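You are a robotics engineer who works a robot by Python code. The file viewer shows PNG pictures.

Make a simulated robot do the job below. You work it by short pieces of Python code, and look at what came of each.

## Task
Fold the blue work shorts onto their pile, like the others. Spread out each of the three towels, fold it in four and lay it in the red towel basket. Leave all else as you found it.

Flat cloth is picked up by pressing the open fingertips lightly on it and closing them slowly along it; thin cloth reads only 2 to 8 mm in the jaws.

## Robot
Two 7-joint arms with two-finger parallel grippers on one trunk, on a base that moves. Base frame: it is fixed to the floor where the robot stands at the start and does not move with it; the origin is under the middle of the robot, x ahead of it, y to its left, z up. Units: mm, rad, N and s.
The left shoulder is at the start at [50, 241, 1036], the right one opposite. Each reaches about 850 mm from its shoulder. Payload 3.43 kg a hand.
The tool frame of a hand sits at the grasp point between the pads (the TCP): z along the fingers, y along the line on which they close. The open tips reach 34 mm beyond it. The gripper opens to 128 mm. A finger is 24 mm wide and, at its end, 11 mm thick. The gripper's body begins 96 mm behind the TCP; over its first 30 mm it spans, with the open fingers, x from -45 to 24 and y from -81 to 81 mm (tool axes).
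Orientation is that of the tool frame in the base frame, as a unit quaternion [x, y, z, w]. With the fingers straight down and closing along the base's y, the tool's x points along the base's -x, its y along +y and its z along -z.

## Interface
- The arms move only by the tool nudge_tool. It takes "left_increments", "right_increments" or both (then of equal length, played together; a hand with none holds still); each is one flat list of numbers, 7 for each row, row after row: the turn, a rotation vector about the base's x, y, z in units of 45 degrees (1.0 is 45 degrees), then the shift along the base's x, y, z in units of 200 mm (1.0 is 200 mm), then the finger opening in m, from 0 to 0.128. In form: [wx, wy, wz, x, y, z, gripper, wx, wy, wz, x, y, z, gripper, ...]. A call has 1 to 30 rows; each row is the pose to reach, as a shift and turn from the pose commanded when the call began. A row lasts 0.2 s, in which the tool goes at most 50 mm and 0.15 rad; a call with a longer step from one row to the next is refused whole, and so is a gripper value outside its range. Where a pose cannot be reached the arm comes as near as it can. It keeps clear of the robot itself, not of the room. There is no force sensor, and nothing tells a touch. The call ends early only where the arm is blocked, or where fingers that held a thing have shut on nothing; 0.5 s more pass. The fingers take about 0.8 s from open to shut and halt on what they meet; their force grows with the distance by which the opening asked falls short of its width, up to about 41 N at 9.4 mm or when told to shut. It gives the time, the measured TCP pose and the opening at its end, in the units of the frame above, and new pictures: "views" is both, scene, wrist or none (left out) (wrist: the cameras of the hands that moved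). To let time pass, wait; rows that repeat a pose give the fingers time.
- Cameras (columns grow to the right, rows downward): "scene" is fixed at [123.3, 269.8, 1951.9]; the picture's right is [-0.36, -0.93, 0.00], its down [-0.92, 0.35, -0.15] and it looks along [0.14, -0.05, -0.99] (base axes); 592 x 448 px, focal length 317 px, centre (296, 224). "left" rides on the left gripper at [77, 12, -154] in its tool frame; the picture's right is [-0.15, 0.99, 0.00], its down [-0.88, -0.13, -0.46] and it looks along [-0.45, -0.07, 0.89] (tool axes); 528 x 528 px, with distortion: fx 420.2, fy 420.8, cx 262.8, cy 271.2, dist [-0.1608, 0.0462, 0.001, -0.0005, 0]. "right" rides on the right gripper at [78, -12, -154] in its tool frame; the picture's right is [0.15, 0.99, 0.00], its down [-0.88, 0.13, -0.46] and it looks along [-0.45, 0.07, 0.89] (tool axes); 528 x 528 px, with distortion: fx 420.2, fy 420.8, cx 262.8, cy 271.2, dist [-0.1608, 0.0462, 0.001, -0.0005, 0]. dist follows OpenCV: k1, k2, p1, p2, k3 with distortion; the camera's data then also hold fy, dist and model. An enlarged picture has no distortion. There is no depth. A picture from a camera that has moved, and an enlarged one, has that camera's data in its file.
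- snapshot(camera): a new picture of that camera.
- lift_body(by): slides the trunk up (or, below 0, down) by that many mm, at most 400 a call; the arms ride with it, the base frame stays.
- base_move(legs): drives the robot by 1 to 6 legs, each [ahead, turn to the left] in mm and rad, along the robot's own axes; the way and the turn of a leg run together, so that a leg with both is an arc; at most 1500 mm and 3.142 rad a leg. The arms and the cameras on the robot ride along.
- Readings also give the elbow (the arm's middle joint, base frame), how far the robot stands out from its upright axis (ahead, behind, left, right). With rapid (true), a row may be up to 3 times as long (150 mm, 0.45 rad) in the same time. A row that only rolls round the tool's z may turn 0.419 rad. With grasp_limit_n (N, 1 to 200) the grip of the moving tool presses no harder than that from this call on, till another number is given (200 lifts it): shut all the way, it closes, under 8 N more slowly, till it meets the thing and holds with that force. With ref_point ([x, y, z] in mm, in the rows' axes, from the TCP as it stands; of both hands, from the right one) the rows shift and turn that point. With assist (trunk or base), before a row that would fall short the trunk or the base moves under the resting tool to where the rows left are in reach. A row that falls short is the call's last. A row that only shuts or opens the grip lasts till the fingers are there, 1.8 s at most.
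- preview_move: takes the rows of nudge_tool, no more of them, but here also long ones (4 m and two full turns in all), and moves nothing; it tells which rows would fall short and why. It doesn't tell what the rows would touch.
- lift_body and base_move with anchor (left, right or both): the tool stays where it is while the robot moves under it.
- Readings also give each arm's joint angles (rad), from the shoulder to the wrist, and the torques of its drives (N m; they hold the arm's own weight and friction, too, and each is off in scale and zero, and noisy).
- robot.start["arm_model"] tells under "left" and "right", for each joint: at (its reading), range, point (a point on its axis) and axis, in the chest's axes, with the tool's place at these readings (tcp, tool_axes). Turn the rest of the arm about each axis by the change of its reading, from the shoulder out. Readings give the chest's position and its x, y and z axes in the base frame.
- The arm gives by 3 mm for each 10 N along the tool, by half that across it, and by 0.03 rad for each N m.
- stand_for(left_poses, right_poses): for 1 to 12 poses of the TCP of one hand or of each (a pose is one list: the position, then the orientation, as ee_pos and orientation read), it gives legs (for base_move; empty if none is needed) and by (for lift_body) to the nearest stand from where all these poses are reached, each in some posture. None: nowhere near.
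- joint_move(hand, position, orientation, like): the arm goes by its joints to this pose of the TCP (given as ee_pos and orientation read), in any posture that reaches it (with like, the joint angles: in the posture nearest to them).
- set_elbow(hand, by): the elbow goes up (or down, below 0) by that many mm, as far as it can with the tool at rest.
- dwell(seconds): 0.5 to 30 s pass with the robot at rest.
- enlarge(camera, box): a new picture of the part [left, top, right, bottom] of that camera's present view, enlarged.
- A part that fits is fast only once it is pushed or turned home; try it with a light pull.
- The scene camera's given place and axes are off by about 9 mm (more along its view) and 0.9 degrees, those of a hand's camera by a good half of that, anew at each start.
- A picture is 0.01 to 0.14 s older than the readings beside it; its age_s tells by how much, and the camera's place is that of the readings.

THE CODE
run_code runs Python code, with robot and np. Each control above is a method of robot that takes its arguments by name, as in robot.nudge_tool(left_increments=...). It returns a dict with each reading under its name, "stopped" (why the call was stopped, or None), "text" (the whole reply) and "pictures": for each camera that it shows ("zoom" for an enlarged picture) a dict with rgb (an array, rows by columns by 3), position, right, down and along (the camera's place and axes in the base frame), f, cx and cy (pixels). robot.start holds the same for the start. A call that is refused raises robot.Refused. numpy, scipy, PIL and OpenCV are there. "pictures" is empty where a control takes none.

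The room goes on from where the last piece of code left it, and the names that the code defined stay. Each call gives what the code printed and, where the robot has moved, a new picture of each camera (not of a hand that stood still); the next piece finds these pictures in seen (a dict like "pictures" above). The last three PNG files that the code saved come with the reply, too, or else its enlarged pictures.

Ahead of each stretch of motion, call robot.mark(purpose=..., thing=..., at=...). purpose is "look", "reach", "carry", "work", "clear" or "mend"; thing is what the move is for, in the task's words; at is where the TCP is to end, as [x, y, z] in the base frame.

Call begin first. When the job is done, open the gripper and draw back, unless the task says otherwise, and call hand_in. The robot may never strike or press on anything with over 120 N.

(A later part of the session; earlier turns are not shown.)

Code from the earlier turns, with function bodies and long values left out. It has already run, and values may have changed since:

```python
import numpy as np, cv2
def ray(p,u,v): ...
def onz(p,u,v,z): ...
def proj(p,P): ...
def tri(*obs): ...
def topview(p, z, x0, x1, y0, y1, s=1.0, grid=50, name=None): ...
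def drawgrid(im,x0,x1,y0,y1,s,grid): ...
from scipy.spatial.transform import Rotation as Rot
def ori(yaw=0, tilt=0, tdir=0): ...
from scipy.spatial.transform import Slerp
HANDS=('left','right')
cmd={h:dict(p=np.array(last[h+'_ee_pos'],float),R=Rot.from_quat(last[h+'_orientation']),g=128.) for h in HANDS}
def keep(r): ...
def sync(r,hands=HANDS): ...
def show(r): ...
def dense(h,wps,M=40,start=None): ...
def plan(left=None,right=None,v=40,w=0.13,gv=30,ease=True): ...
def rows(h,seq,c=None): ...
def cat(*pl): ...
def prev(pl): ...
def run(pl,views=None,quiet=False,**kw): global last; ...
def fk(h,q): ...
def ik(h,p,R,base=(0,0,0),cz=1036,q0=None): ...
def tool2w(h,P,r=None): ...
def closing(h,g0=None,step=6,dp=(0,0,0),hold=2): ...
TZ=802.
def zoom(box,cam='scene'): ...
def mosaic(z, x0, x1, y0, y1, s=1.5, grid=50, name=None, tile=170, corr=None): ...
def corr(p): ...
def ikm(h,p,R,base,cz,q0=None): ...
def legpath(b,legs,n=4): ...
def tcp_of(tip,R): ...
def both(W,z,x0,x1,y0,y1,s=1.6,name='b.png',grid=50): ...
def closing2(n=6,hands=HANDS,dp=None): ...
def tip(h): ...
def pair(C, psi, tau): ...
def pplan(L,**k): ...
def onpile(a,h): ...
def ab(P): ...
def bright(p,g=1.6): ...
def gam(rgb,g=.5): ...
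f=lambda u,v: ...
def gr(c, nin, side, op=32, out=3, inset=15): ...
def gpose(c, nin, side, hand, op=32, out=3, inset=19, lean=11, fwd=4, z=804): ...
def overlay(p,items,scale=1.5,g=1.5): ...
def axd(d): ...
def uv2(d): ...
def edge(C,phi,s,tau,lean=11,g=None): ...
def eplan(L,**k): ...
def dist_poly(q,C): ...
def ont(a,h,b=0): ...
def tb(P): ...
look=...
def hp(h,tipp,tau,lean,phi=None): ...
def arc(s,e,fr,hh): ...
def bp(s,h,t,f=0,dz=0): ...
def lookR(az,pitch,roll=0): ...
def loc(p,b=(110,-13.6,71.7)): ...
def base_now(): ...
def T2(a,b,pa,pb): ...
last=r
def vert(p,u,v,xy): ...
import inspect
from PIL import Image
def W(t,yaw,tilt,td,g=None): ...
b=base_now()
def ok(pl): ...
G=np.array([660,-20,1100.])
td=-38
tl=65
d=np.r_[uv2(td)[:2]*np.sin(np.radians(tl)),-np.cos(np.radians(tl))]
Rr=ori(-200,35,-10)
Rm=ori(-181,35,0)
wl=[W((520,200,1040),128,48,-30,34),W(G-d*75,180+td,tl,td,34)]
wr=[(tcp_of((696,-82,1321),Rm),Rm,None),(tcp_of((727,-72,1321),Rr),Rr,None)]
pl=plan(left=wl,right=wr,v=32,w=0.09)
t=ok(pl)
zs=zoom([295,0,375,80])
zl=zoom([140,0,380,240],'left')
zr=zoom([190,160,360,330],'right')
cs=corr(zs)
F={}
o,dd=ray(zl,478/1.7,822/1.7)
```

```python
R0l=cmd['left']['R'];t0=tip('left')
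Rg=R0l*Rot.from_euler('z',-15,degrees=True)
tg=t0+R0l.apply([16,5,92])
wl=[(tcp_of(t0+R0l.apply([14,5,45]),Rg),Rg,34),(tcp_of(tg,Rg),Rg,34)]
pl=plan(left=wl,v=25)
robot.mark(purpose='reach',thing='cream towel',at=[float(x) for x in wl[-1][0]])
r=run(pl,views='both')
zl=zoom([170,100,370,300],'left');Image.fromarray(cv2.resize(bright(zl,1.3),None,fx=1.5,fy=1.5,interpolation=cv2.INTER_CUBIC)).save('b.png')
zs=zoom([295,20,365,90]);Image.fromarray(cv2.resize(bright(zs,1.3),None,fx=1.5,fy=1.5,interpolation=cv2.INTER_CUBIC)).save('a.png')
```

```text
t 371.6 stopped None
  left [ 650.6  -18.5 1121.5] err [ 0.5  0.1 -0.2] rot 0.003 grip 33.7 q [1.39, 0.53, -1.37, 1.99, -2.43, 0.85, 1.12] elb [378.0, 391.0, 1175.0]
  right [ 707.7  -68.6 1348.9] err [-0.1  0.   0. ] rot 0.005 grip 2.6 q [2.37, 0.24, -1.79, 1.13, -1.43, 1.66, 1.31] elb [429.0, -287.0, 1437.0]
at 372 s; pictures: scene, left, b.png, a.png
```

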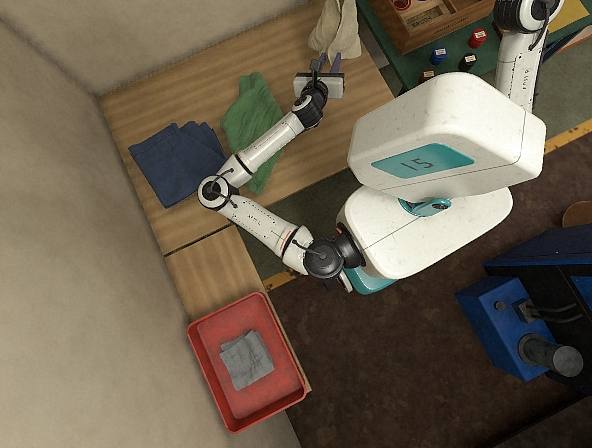

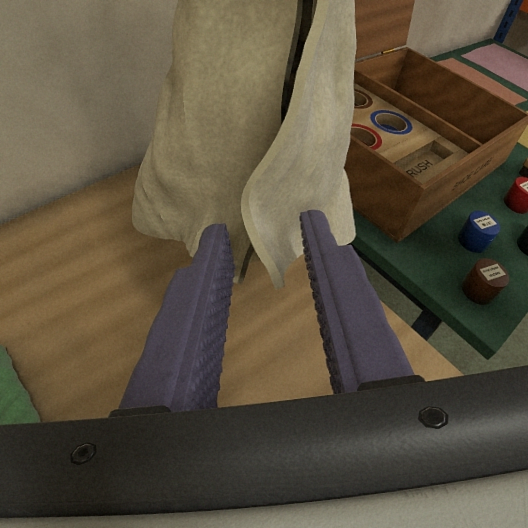

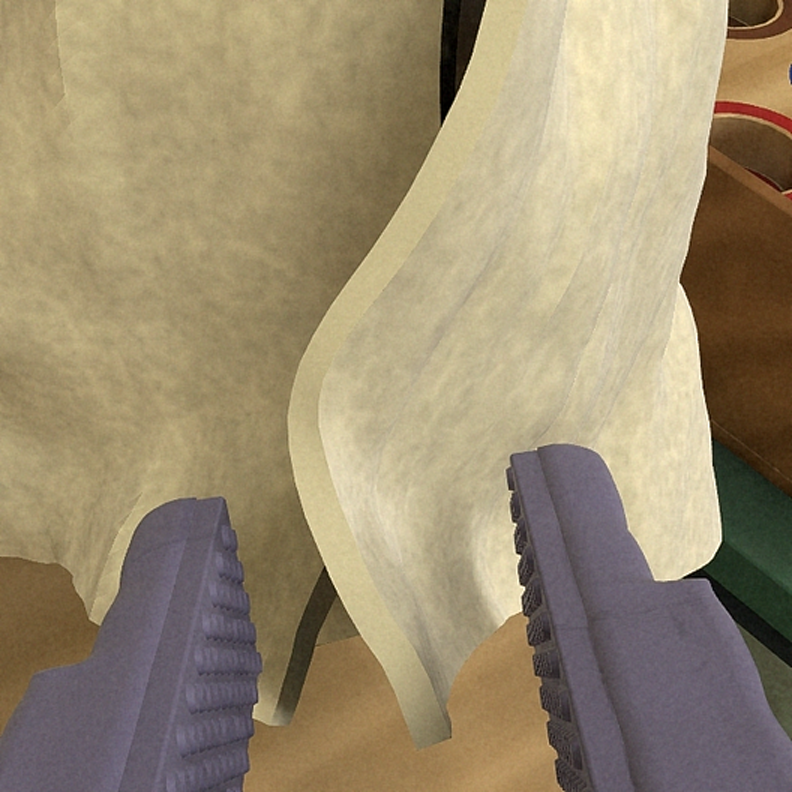

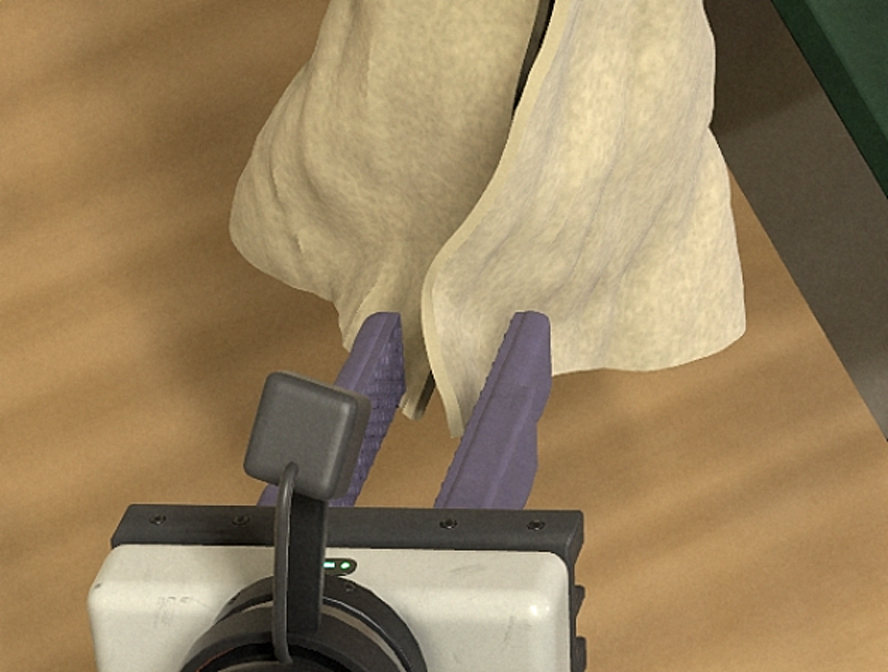

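```python
r=run(closing2(2,hands=('left',)),views='both')
print(tip('left'),tip('right'),np.linalg.norm(tip('left')-tip('right')))
```

```text
t 373.2 stopped None
  left [ 650.6  -18.2 1121.5] err [ 0.5  0.4 -0.2] rot 0.002 grip 3.0 q [1.39, 0.53, -1.37, 2.0, -2.44, 0.85, 1.12] elb [378.0, 391.0, 1175.0]
  right [ 707.6  -68.7 1349. ] err [-0.2 -0.1  0.1] rot 0.004 grip 2.6 q [2.37, 0.24, -1.79, 1.14, -1.43, 1.66, 1.31] elb [429.0, -287.0, 1437.0]
[ 674.4  -37.6 1107.3] [ 727.  -72. 1321.] 222.73862732175948
at 373 s; pictures: scene, left
```

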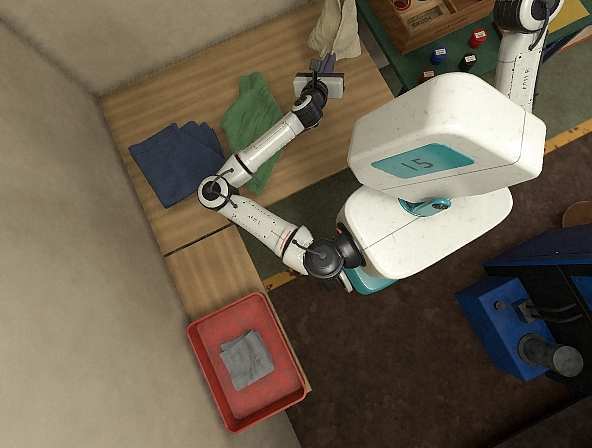

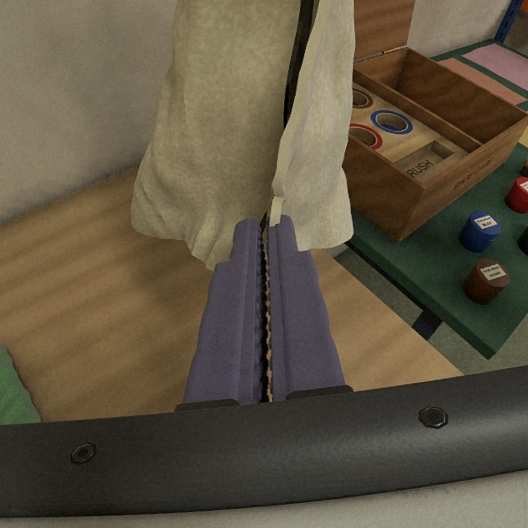

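```python
PH=4
def RR(yaw,tau,lean): return Rot.from_rotvec(axd(PH)*np.radians(tau))*ori(yaw,lean,PH+90)
tl0,tr0=tip('left'),tip('right')
Cc=np.array([750,-75,1200.]);sep=208
tl2=Cc+sep/2*uv2(PH+90);tr2=Cc-sep/2*uv2(PH+90)
Rl2=hp('left',tl2,42,11,PH)[1];Rr2=RR(-258,42,15)
Sl=Slerp([0,1],Rot.concatenate([cmd['left']['R'],Rl2]));Sr=Slerp([0,1],Rot.concatenate([cmd['right']['R'],Rr2]))
wl=[];wr=[]
v0=tl0-tr0;v1=tl2-tr2
for a in (.25,.5,.75,1):
    c=(tl0+tr0)/2*(1-a)+Cc*a;v=v0*(1-a)+v1*a;v=v/np.linalg.norm(v)*(np.interp(a,[0,.25,1],[222,210,sep]))
    wl.append((tcp_of(c+v/2,Sl(a)),Sl(a),None));wr.append((tcp_of(c-v/2,Sr(a)),Sr(a),None))
pl=plan(left=wl,right=wr,v=25,w=0.09)
print(ok(pl),len(pl['left']))
for h in HANDS:
    q=np.array(last[h+'_joint angles'])
    for s in pl[h]: q,e=ik(h,s[0],s[1],b,1221,q)
    print(h,q.round(2),e)
# clearance between the hands' bodies and cameras
def pts(p,R,h):
    cy=12 if h=='left' else -12
    L=[[x,y,z] for x in (-45,24) for y in (-81,0,81) for z in (-96,-126,-170)]+[[77+dx,cy+dy,-154+dz] for dx in (-18,22) for dy in (-20,20) for dz in (-20,20)]+[[0,0,z] for z in (34,0,-50,-220,-280)]
    return p+R.apply(L)
def clear(pl): return [round(float(np.min(np.linalg.norm(pts(a[0],a[1],'left')[:,None]-pts(c[0],c[1],'right')[None],axis=2)))) for a,c in zip(pl['left'],pl['right'])]
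print(clear(pl))
```

```text
every row is in reach 17
left [ 2.   0.3 -1.6  1.4 -1.8  1.2 -0.5] 4.3463159836337776e-05
right [ 2.2  1.  -1.8  1.8 -1.6  1.1  2.3] 4.5349517196883264e-05
[149, 145, 141, 139, 137, 138, 140, 141, 141, 141, 141, 142, 142, 143, 145, 144, 142]
at 374 s; pictures: scene
```

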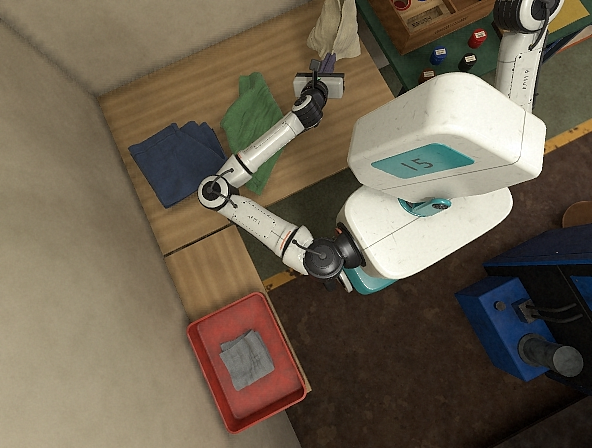

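```python
Rr2=RR(-280,42,15);Sr=Slerp([0,1],Rot.concatenate([cmd['right']['R'],Rr2]))
wl=[];wr=[]
for a in (.25,.5,.75,1):
    c=(tl0+tr0)/2*(1-a)+Cc*a;v=v0*(1-a)+v1*a;v=v/np.linalg.norm(v)*(np.interp(a,[0,.25,1],[222,210,sep]))
    wl.append((tcp_of(c+v/2,Sl(a)),Sl(a),None));wr.append((tcp_of(c-v/2,Sr(a)),Sr(a),None))
pl=plan(left=wl,right=wr,v=25,w=0.1)
t=ok(pl);print(t,len(pl['left']),min(clear(pl)))
if 'every row' in t:
    robot.mark(purpose='work',thing='cream towel',at=[float(x) for x in wl[-1][0]])
    r=run(pl,views='both')
    zs=zoom([270,0,390,100]);Image.fromarray(cv2.resize(bright(zs,1.3),None,fx=1.5,fy=1.5,interpolation=cv2.INTER_CUBIC)).save('a.png')
```

```text
every row is in reach 16 128
t 378.0 stopped None
  left [ 719.9   33.9 1224.8] err [-0.1  0.2 -0. ] rot 0.004 grip 3.0 q [1.98, 0.26, -1.57, 1.43, -1.75, 1.22, -0.48] elb [397.0, 313.0, 1342.0]
  right [ 735.8 -188.7 1224.2] err [-0.1  0.4 -0.2] rot 0.006 grip 2.6 q [2.2, 0.98, -1.83, 1.77, -1.56, 1.09, 2.63] elb [400.0, -486.0, 1327.0]
at 378 s; pictures: scene, right, left, a.png
```

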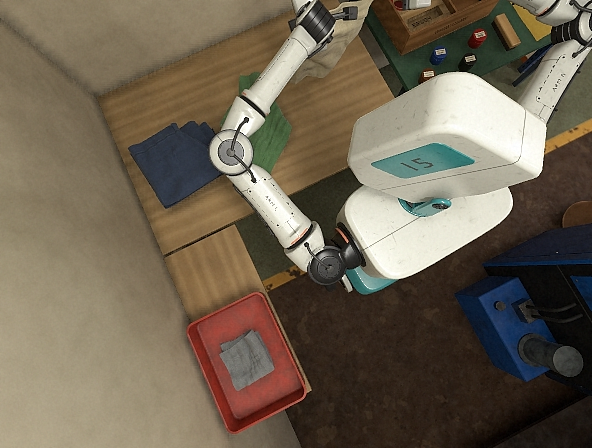

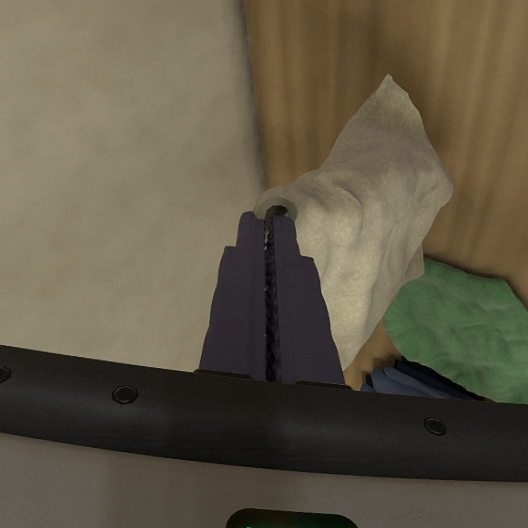

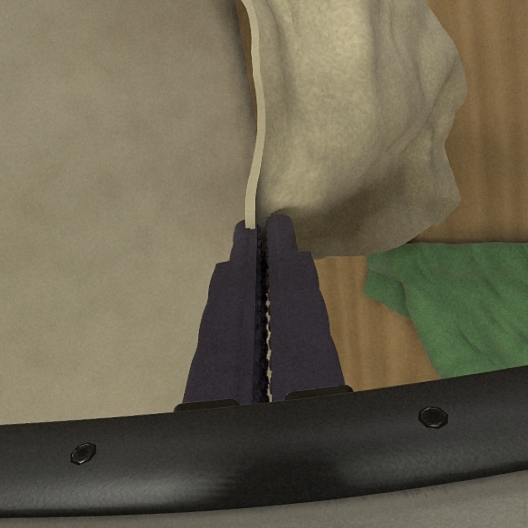

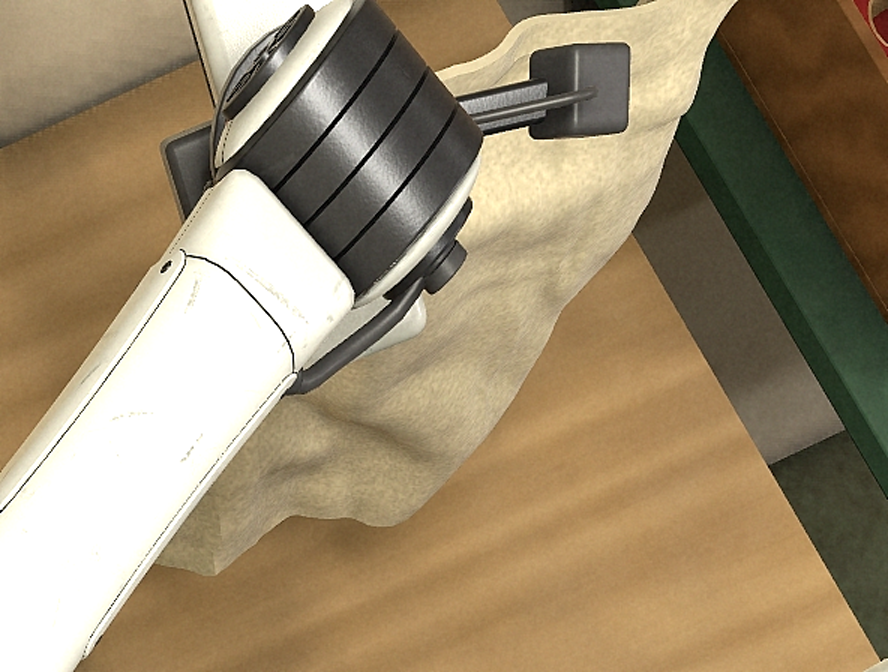

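```python
zl=zoom([220,0,490,270],'left');Image.fromarray(cv2.resize(bright(zl,1.7),None,fx=1.6,fy=1.6,interpolation=cv2.INTER_CUBIC)).save('b.png')
zr=zoom([230,50,480,300],'right');Image.fromarray(cv2.resize(bright(zr,1.7),None,fx=1.6,fy=1.6,interpolation=cv2.INTER_CUBIC)).save('c.png')
pr=seen['right'];plf=seen['left']
for n,p,u,v in (('A right cam',pr,389,75),('mid',pr,453,192),('T right cam',pr,424,273),('left1',plf,461,227),('left2',plf,467,88)):
    o,dd=ray(p,u,v);print(n,[ (o+dd*(z-o[2])/dd[2]).round(0).tolist() for z in (1000,950,900,850)])
for n,u,v in (('s1',215,575),('s2',400,524)):
    o,dd=ray(corr(zs),u/1.5,v/1.5);print(n,[ (o+dd*(z-o[2])/dd[2]).round(0).tolist() for z in (1000,950,900,850)])
```

```text
A right cam [[795.0, -195.0, 1000.0], [818.0, -177.0, 950.0], [840.0, -159.0, 900.0], [863.0, -140.0, 850.0]]
mid [[722.0, -116.0, 1000.0], [733.0, -85.0, 950.0], [744.0, -54.0, 900.0], [755.0, -23.0, 850.0]]
T right cam [[725.0, -19.0, 1000.0], [736.0, 27.0, 950.0], [748.0, 74.0, 900.0], [759.0, 120.0, 850.0]]
left1 [[712.0, 64.0, 1000.0], [728.0, 76.0, 950.0], [744.0, 89.0, 900.0], [760.0, 101.0, 850.0]]
left2 [[710.0, -44.0, 1000.0], [726.0, -47.0, 950.0], [741.0, -50.0, 900.0], [757.0, -54.0, 850.0]]
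s1 [[687.0, 71.0, 1000.0], [716.0, 60.0, 950.0], [746.0, 50.0, 900.0], [776.0, 39.0, 850.0]]
s2 [[679.0, -23.0, 1000.0], [708.0, -38.0, 950.0], [737.0, -53.0, 900.0], [766.0, -69.0, 850.0]]
at 381 s; pictures: b.png, c.png
```

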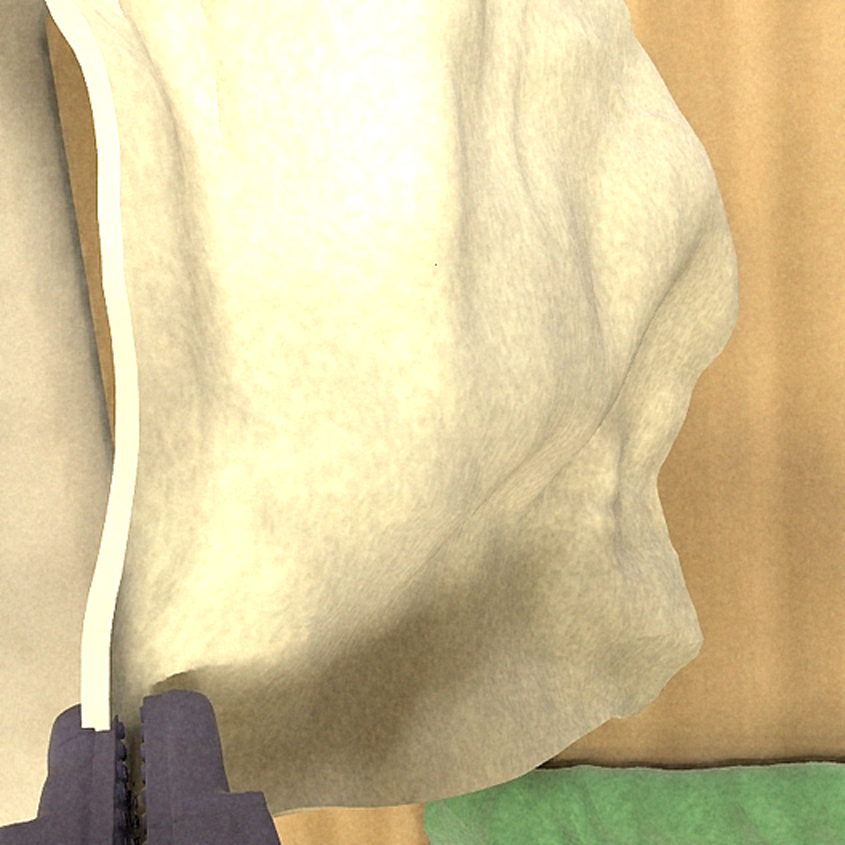

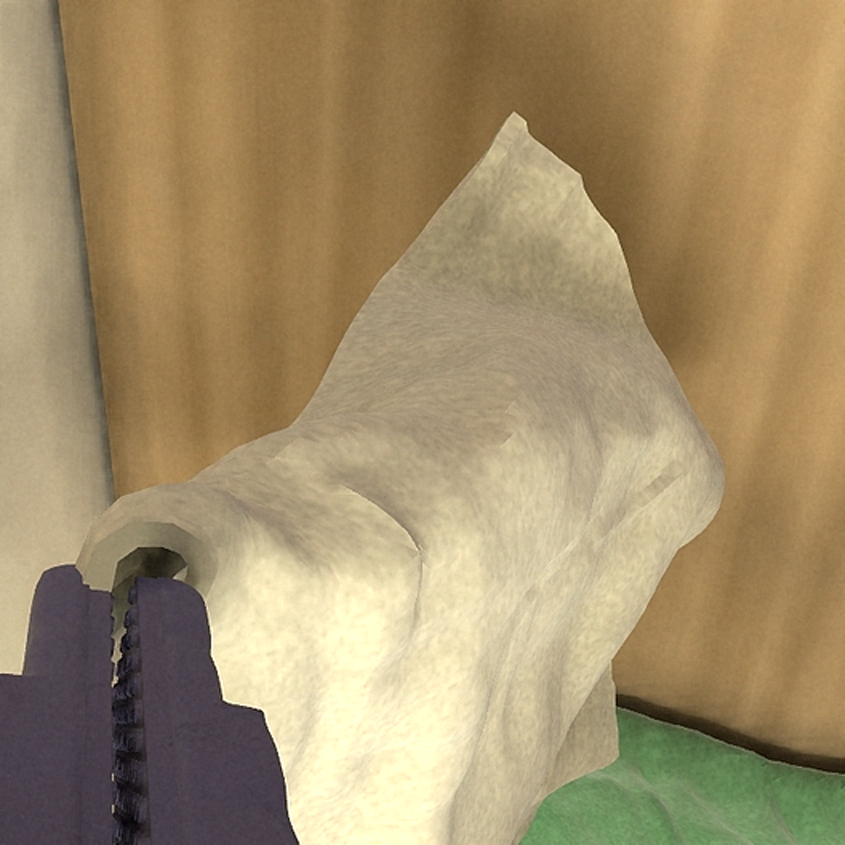

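```python
PH=3;CT=np.array([660,-82,802.]);U=uv2(PH);V=uv2(PH+90)
def cp(a,h,tau,sep=216,g=None,yr=-280):
    C=ont(a,h);Rl=hp('left',C,tau,11,PH)[1];Rr=RR(yr,tau,15)
    return (tcp_of(C+sep/2*V,Rl),Rl,g),(tcp_of(C-sep/2*V,Rr),Rr,g)
def cplan(L,**k):
    Q=[cp(*x) for x in L];return plan(left=[q[0] for q in Q],right=[q[1] for q in Q],**k)
pl=cplan([(205,398,46)],v=30)
t=ok(pl);print(t)
for x in [(205,298,46),(166,255,44),(100,218,40),(20,155,40),(-60,82,38),(-125,20,36)]:
    Q=cp(*x)
    print(x,[ (lambda r:(r[0].round(2).tolist(),round(r[1],1)))(ik(h,Q[i][0],Q[i][1],b,1121)) for i,h in enumerate(HANDS)])
```

```text
every row is in reach
(205, 298, 46) [([1.88, 0.02, -1.56, 0.83, -1.73, 1.06, -0.87], 0.0), ([2.05, 0.77, -1.82, 1.33, -1.53, 0.94, 2.4], 0.0)]
(166, 255, 44) [([1.86, 0.15, -1.61, 1.14, -1.8, 1.06, -0.66], 0.0), ([2.05, 0.88, -1.87, 1.55, -1.61, 0.92, 2.54], 0.0)]
(100, 218, 40) [([1.86, 0.27, -1.64, 1.46, -1.84, 1.12, -0.45], 0.0), ([2.08, 1.01, -1.91, 1.82, -1.68, 0.97, 2.69], 0.0)]
(20, 155, 40) [([1.79, 0.38, -1.69, 1.85, -2.05, 1.16, -0.13], 0.0), ([2.03, 1.2, -1.96, 2.19, -1.94, 0.96, 2.94], 0.0)]
(-60, 82, 38) [([1.65, 0.41, -1.74, 2.12, -2.28, 1.27, 0.12], 0.0), ([0.73, 1.3, -0.81, 2.45, -2.25, 1.19, 2.95], 0.0)]
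(-125, 20, 36) [([1.49, 0.4, -1.83, 2.27, -2.48, 1.38, 0.28], 0.0), ([0.02, -0.06, 0.27, 2.46, -2.77, 1.96, 1.74], 29.7)]
at 381 s; pictures: scene
```

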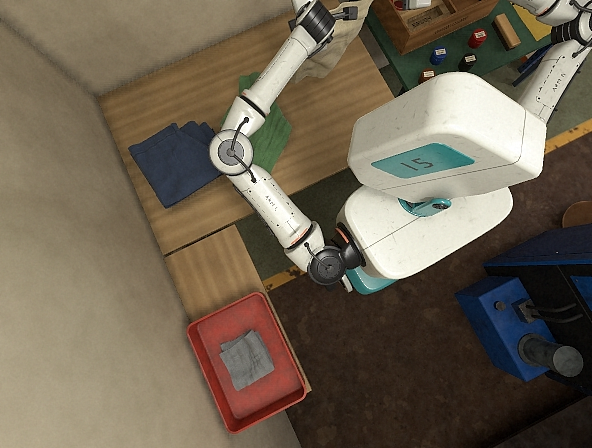

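```python
L=[(203,280,45,216,None,-280),(166,250,43,216,None,-278),(100,215,40,216,None,-273),(20,155,36,216,None,-265),(-60,84,32,216,None,-259),(-125,24,28,216,None,-254)]
for x in L:
    Q=cp(*x)
    print(x,[ (lambda r:(r[0].round(2).tolist(),round(r[1],1)))(ik(h,Q[i][0],Q[i][1],b,1126)) for i,h in enumerate(HANDS)])
robot.mark(purpose='work',thing='cream towel',at=[float(x) for x in cp(*L[-1])[0][0]])
r=run(cplan([(205,398,46)],v=30))
r=robot.lift_body(by=-95);last=r;sync(r)
pl=cplan(L,v=30);t=ok(pl);print(t,min(clear(pl)))
if 'every row' in t:
    r=run(pl,views='both')
    m=look(440,900,-300,160,1.8)
```

```text
(203, 280, 45, 216, None, -280) [([1.85, 0.04, -1.58, 0.86, -1.75, 1.04, -0.84], 0.0), ([2.02, 0.79, -1.83, 1.36, -1.55, 0.92, 2.42], 0.0)]
(166, 250, 43, 216, None, -278) [([1.84, 0.15, -1.62, 1.13, -1.79, 1.06, -0.67], 0.0), ([2.04, 0.88, -1.87, 1.55, -1.61, 0.92, 2.5], 0.0)]
(100, 215, 40, 216, None, -273) [([1.85, 0.27, -1.65, 1.47, -1.85, 1.11, -0.44], 0.0), ([2.07, 1.02, -1.92, 1.83, -1.69, 0.95, 2.58], 0.0)]
(20, 155, 36, 216, None, -265) [([1.8, 0.37, -1.69, 1.79, -1.95, 1.16, -0.19], 0.0), ([2.05, 1.17, -1.98, 2.13, -1.83, 0.97, 2.63], 0.0)]
(-60, 84, 32, 216, None, -259) [([1.69, 0.41, -1.74, 2.05, -2.1, 1.22, 0.04], 0.0), ([1.96, 1.3, -2.07, 2.38, -2.05, 0.97, 2.7], 0.0)]
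(-125, 24, 28, 216, None, -254) [([1.56, 0.41, -1.8, 2.19, -2.24, 1.28, 0.2], 0.0), ([2.15, 1.26, -2.52, 2.46, -2.22, 0.83, 2.78], 11.4)]
t 382.6 stopped None
  left [ 834.5   41.6 1223.1] err [-0.3 -0.2 -0.1] rot 0.003 grip 2.6 q [1.87, 0.02, -1.55, 0.82, -1.74, 1.06, -0.88] elb [425.0, 243.0, 1315.0]
  right [ 847.1 -189.4 1222.7] err [-0.1 -0.3 -0.1] rot 0.006 grip 2.6 q [2.05, 0.78, -1.83, 1.33, -1.52, 0.94, 2.39] elb [448.0, -434.0, 1325.0]
every row is in reach 137
t 388.4 stopped None
  left [514.   25.  854.2] err [ 0.5  0.  -1.3] rot 0.006 grip 2.6 q [1.63, 0.39, -1.87, 2.19, -2.23, 1.22, 0.25] elb [405.0, 354.0, 1137.0]
  right [ 527.7 -206.8  853.7] err [ 1.8 -0.8 -1.3] rot 0.005 grip 2.6 q [1.72, 1.37, -2.07, 2.51, -2.29, 0.97, 2.74] elb [335.0, -550.0, 1129.0]
at 388 s; pictures: scene, right, left, a.png
```

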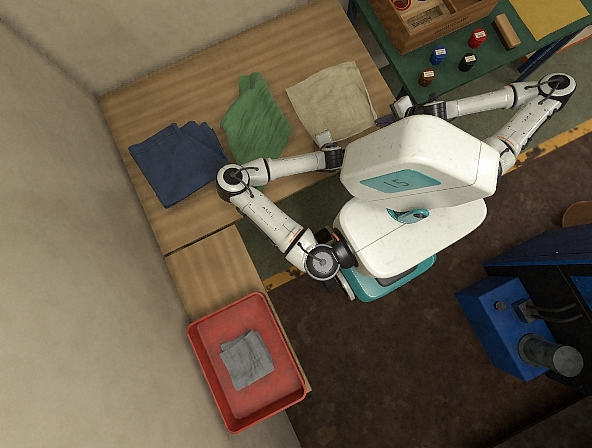

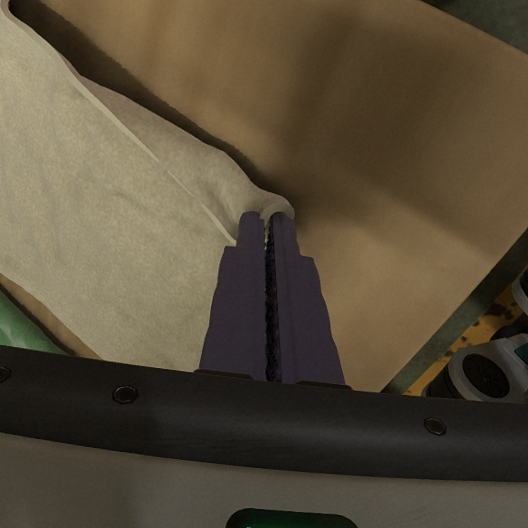

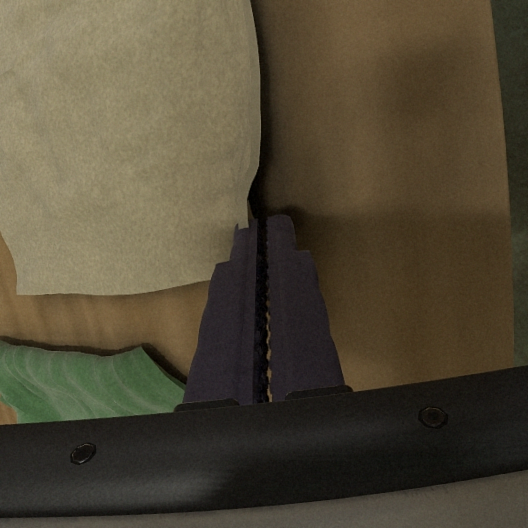

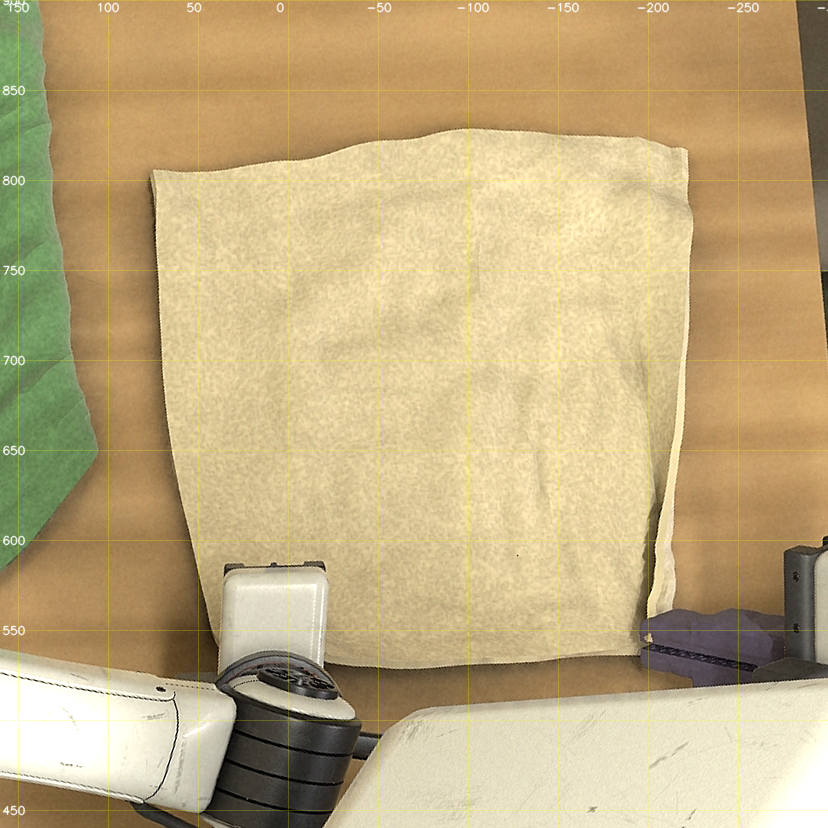

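```python
def cl(a,h,bb,tau,g): 
    R=hp('left',ont(a,h,bb),tau,11,PH)[1];return (tcp_of(ont(a,h,bb),R),R,g)
def cr(a,h,bb,tau,g,yr=-254,lean=15):
    R=RR(yr,tau,lean);return (tcp_of(ont(a,h,bb),R),R,g)
wl=[cl(-152,20,108,26,0),cl(-153,20,108,26,24),cl(-178,33,112,24,30),cl(-165,80,118,16,34)]
wr=[cr(-152,22,-122,16,0),cr(-153,22,-124,16,22),cr(-160,26,-168,14,26),cr(-150,82,-165,10,34,-240)]
pl=plan(left=wl,right=wr,v=22,gv=12);t=ok(pl);print(t,len(pl['left']))
if 'every row' in t:
    robot.mark(purpose='clear',thing='cream towel',at=[float(x) for x in wl[-1][0]])
    r=run(pl,views='both')
    m=look(420,880,-300,160,1.8)
```

```text
every row is in reach 10
t 392.0 stopped None
  left [479.9  32.8 912.1] err [ 0.4 -0.4 -2. ] rot 0.006 grip 33.7 q [1.75, 0.46, -1.7, 2.2, -1.78, 1.26, 0.09] elb [391.0, 372.0, 1173.0]
  right [ 513.9 -264.2  915.5] err [ 0.3 -0.5 -0.8] rot 0.005 grip 33.7 q [1.9, 1.51, -1.85, 2.33, -1.5, 1.28, 2.0] elb [293.0, -565.0, 1132.0]
at 392 s; pictures: scene, right, left, a.png
```

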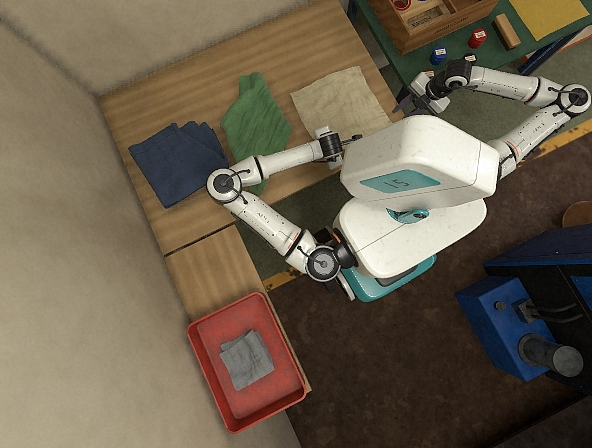

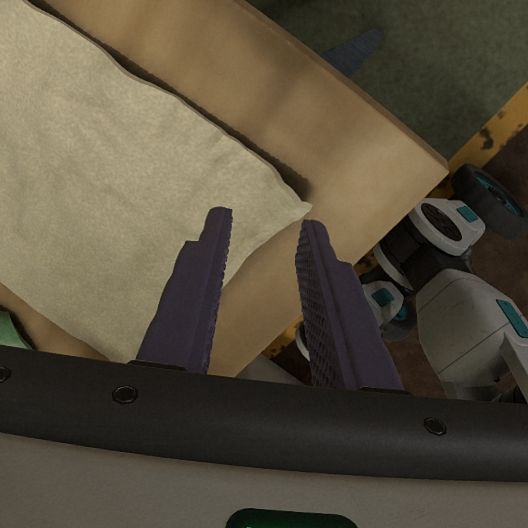

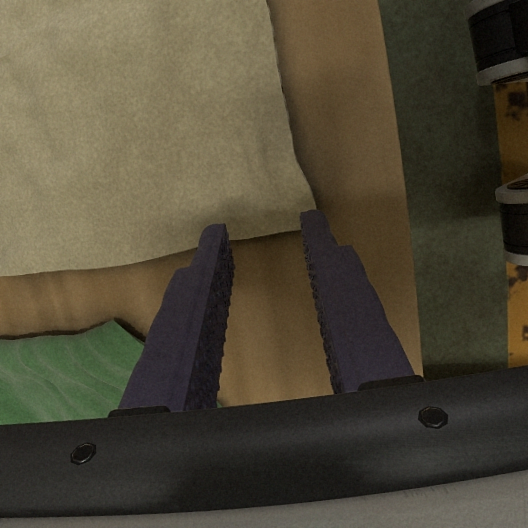

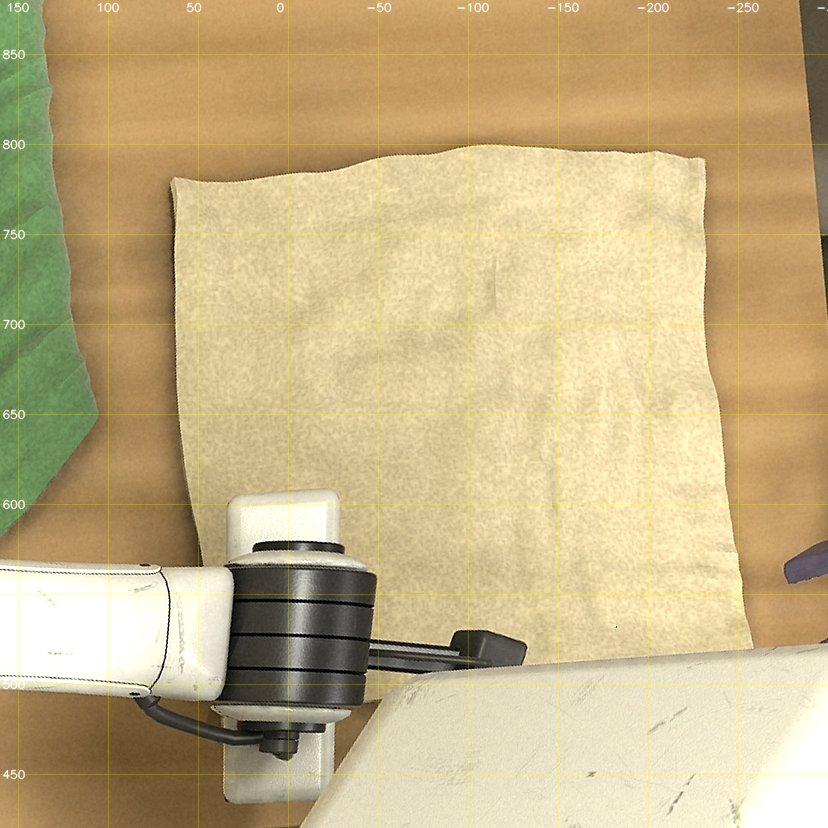

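```python
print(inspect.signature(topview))
pl_=robot.snapshot(camera='left')['pictures']['left'];pr_=robot.snapshot(camera='right')['pictures']['right']
def tv(p,x0,x1,y0,y1,s=4,z=TZ+4,g=1.9,step=20):
    m=topview(p,z,x0,x1,y0,y1,s,0);return drawgrid(np.clip(m*g,0,255).astype(np.uint8),x0,x1,y0,y1,s,step)
Image.fromarray(tv(pl_,440,620,-80,100)).save('a.png');Image.fromarray(tv(pr_,440,620,-320,-140)).save('b.png')
zr=zoom([230,150,350,270],'right');Image.fromarray(bright(zr,1.6)).save('c.png')
```

```text
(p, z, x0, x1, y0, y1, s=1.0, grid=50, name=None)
at 392 s; pictures: a.png, b.png, c.png
```

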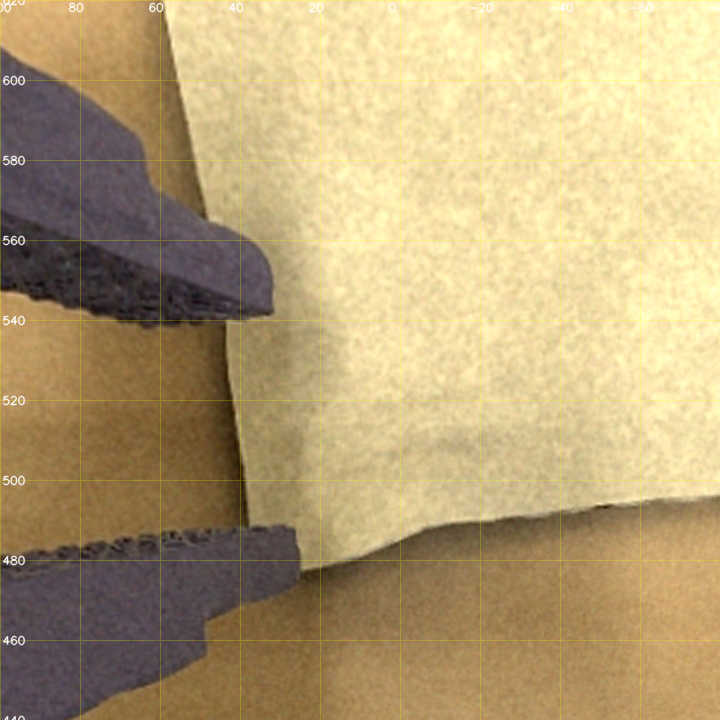

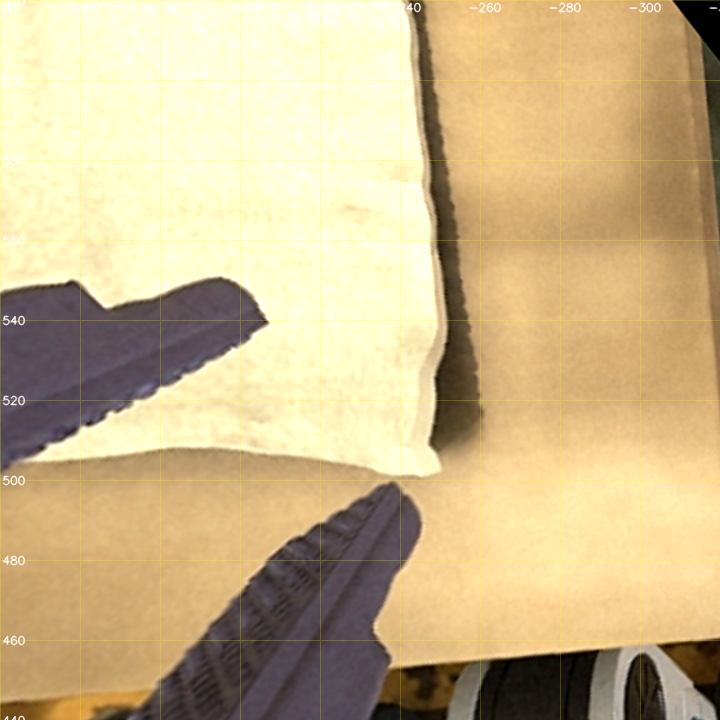

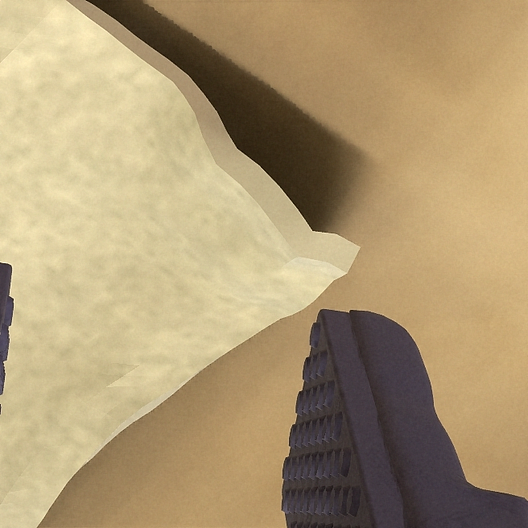

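```python
tL,RL=gpose((476,37),8,8-90,'left',op=34,out=3,inset=18,lean=8,fwd=4,z=804)
xy=gr((502,-257),3,93,34,3,19);tR=np.array([xy[0],xy[1],804.])
RRg=Rot.from_rotvec(axd(3)*np.radians(4))*ori(3-270,4,93)
print(tL,tR)
wl=[(tcp_of(tL+[0,0,32],RL),RL,34)];wr=[(tcp_of(tR+[0,0,36],RRg),RRg,34)]
pl=plan(left=wl,right=wr,v=25,w=0.11);t=ok(pl);print(t,len(pl['left']))
if 'every row' in t:
    robot.mark(purpose='reach',thing='cream towel',at=[float(x) for x in tcp_of(tL,RL)])
    r=run(pl,views='both')
    a=overlay(r['pictures']['left'],[(tL,RL,34)]);c=overlay(r['pictures']['right'],[(tR,RRg,34)])
    Image.fromarray(a).save('a.png');Image.fromarray(c).save('b.png')
```

```text
[492.4  21.1 804. ] [ 515.  -237.3  804. ]
every row is in reach 6
t 393.6 stopped None
  left [489.8  25.2 867.4] err [ 0.4 -0.3 -2.2] rot 0.004 grip 33.7 q [1.65, 0.36, -1.73, 1.96, -1.63, 1.28, 0.01] elb [408.0, 347.0, 1146.0]
  right [ 512.9 -240.   873. ] err [ 0.2 -0.2 -0.8] rot 0.007 grip 33.7 q [1.86, 1.22, -1.97, 2.29, -1.62, 1.32, 2.74] elb [374.0, -528.0, 1155.0]
at 394 s; pictures: scene, right, left, a.png, b.png
```

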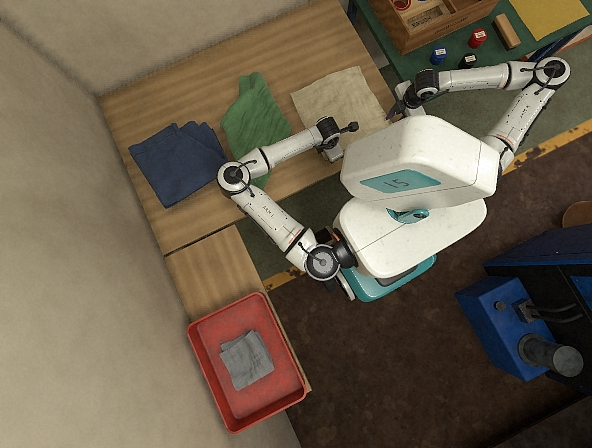

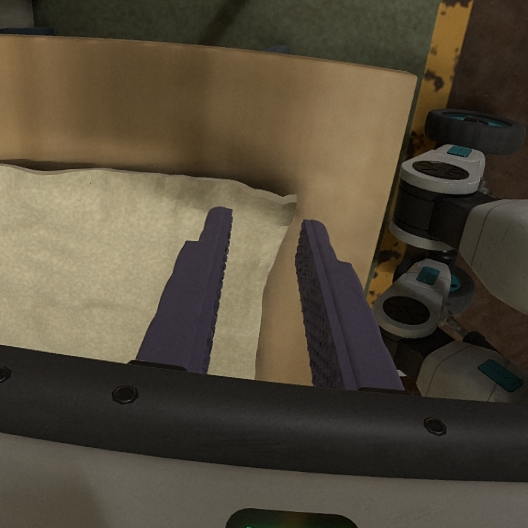

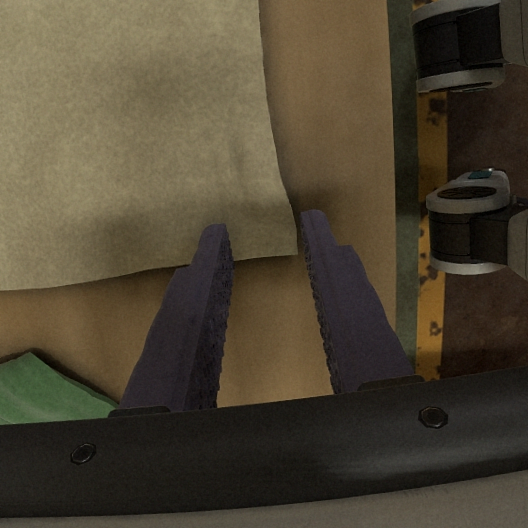

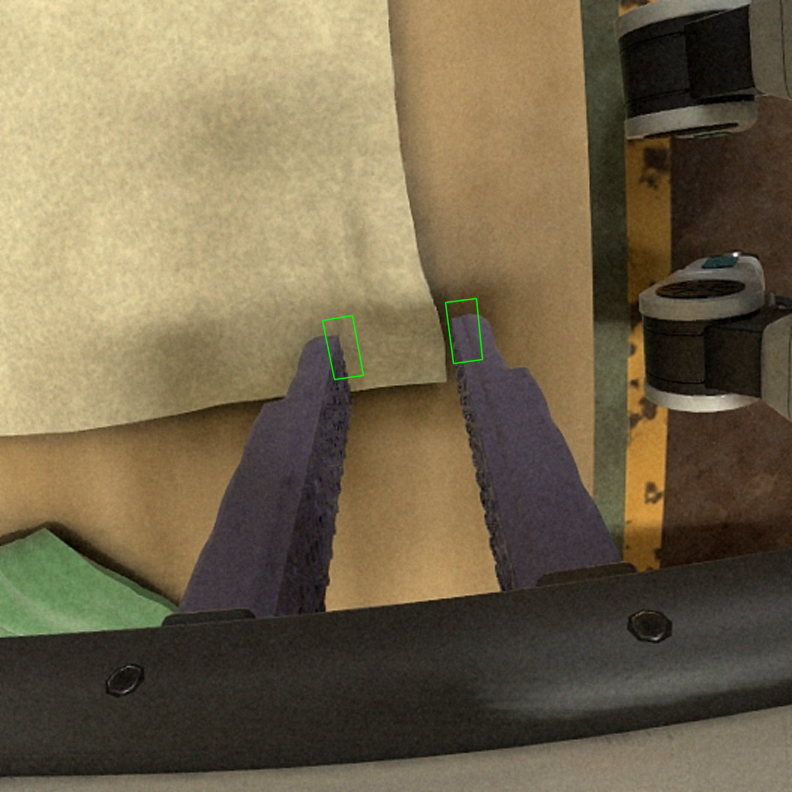

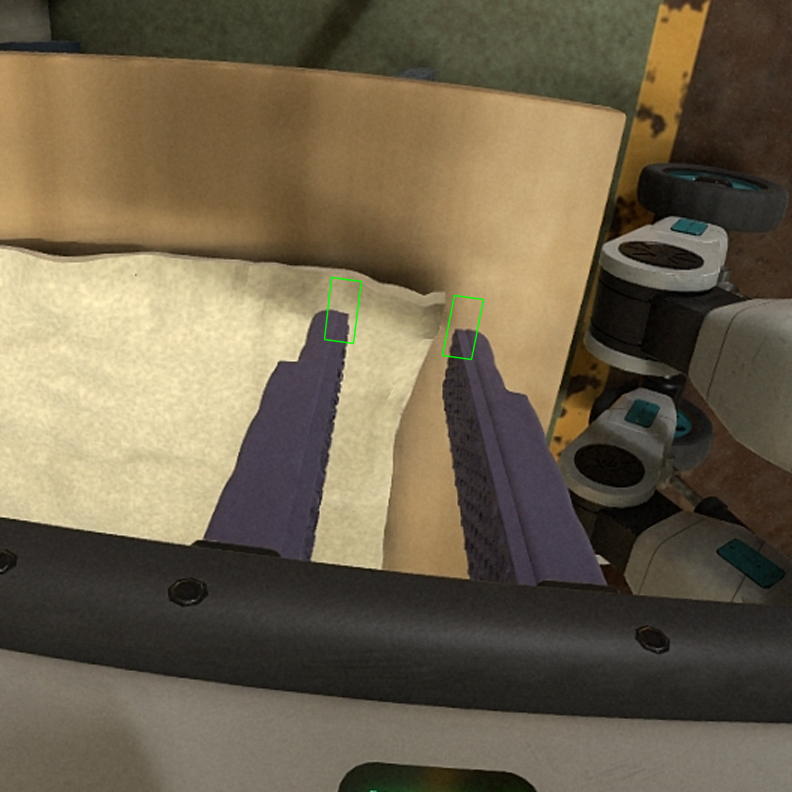

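```python
pr2=r['pictures']['right']
z2=zoom([230,150,350,270],'right');Image.fromarray(bright(z2,1.6)).save('c.png')
print(tri((pr_,311.5,206),(pr2,296,195.5)))
print(tri((pr_,309,211.5),(pr2,295.5,202)))
print(onz(pr2,272,247,806),onz(pr2,263,300,806),onz(pr2,288,224,808))
```

```text
(array([ 503.4, -254.5,  816.6]), [0.4, 0.4])
(array([ 503.1, -253.5,  822.8]), [0.2, 0.2])
[ 508.5 -217.6  806. ] [ 506.3 -180.4  806. ] [ 502.9 -234.6  808. ]
at 394 s; pictures: c.png
```

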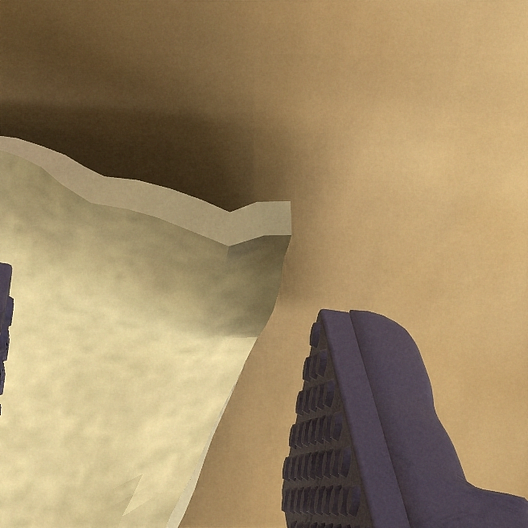

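```python
tR2=tR+[1,0,-1.2];tL2=tL+[0,0,0.5]
pl=plan(left=[(tcp_of(tL2,RL),RL,34)],right=[(tcp_of(tR2,RRg),RRg,34)],v=14)
r=run(pl)
r=run(closing2(3),views='both')
```

```text
t 394.7 stopped None
  left [489.6  25.3 837.5] err [ 0.2 -0.2 -0.6] rot 0.003 grip 34.0 q [1.59, 0.35, -1.78, 1.95, -1.7, 1.24, 0.02] elb [410.0, 345.0, 1129.0]
  right [ 513.7 -240.2  836.8] err [-0.  -0.4  0.2] rot 0.008 grip 33.3 q [1.77, 1.2, -2.01, 2.27, -1.72, 1.24, 2.76] elb [380.0, -525.0, 1144.0]
t 402.1 stopped None
  left [489.8  25.  838.4] err [ 0.4 -0.5  0.3] rot 0.005 grip 2.6 q [1.59, 0.35, -1.77, 1.95, -1.7, 1.24, 0.02] elb [410.0, 344.0, 1129.0]
  right [ 514.8 -240.2  837.5] err [ 1.1 -0.4  0.9] rot 0.007 grip 4.3 q [1.77, 1.19, -2.0, 2.26, -1.72, 1.25, 2.75] elb [381.0, -524.0, 1144.0]
at 402 s; pictures: scene, right, left
```

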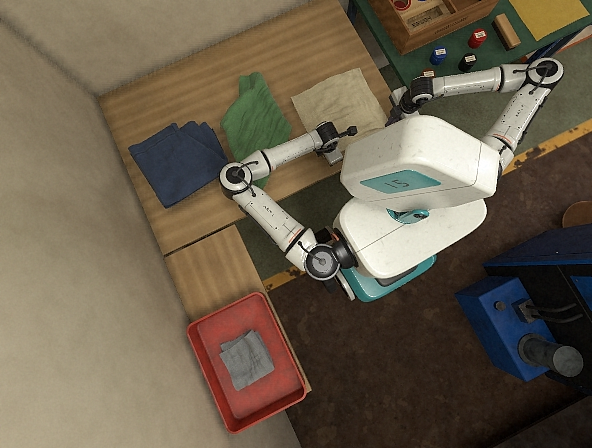

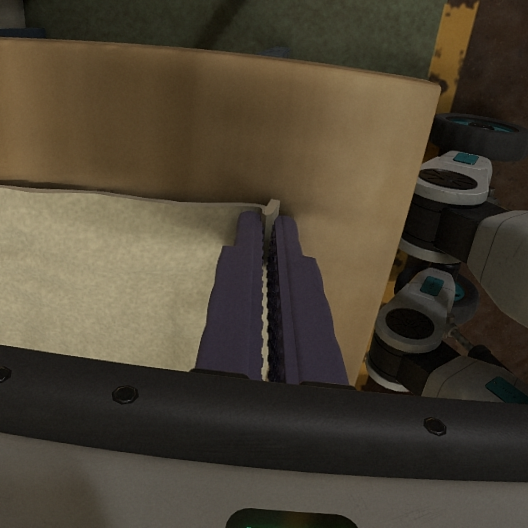

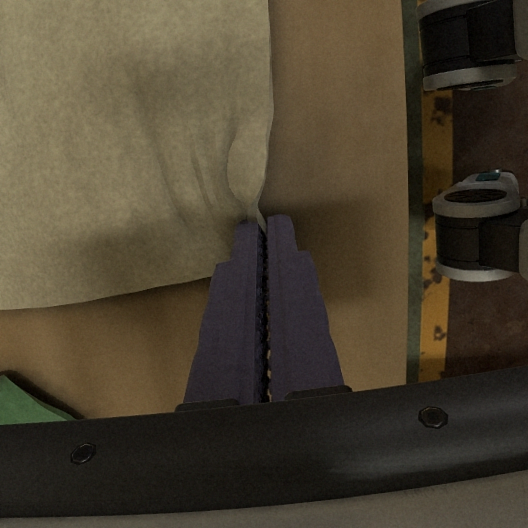

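```python
a=zoom([215,160,315,300],'left');c=zoom([220,170,320,310],'right')
Image.fromarray(np.hstack([bright(a,2.0),bright(c,2.0)])).save('b.png')
m=look(440,840,-300,120,2.0,z=TZ+4)
for h,p in (('left',a),('right',c)):
    print(h,[ (k,proj(p,tip(h)+cmd[h]['R'].apply([12,0,-k]))[0].round(0).tolist()) for k in (0,10,20,30)])
```

```text
left [(0, [246.0, 218.0]), (10, [245.0, 246.0]), (20, [245.0, 277.0]), (30, [244.0, 312.0])]
right [(0, [257.0, 179.0]), (10, [257.0, 206.0]), (20, [258.0, 237.0]), (30, [259.0, 271.0])]
at 402 s; pictures: b.png, a.png
```

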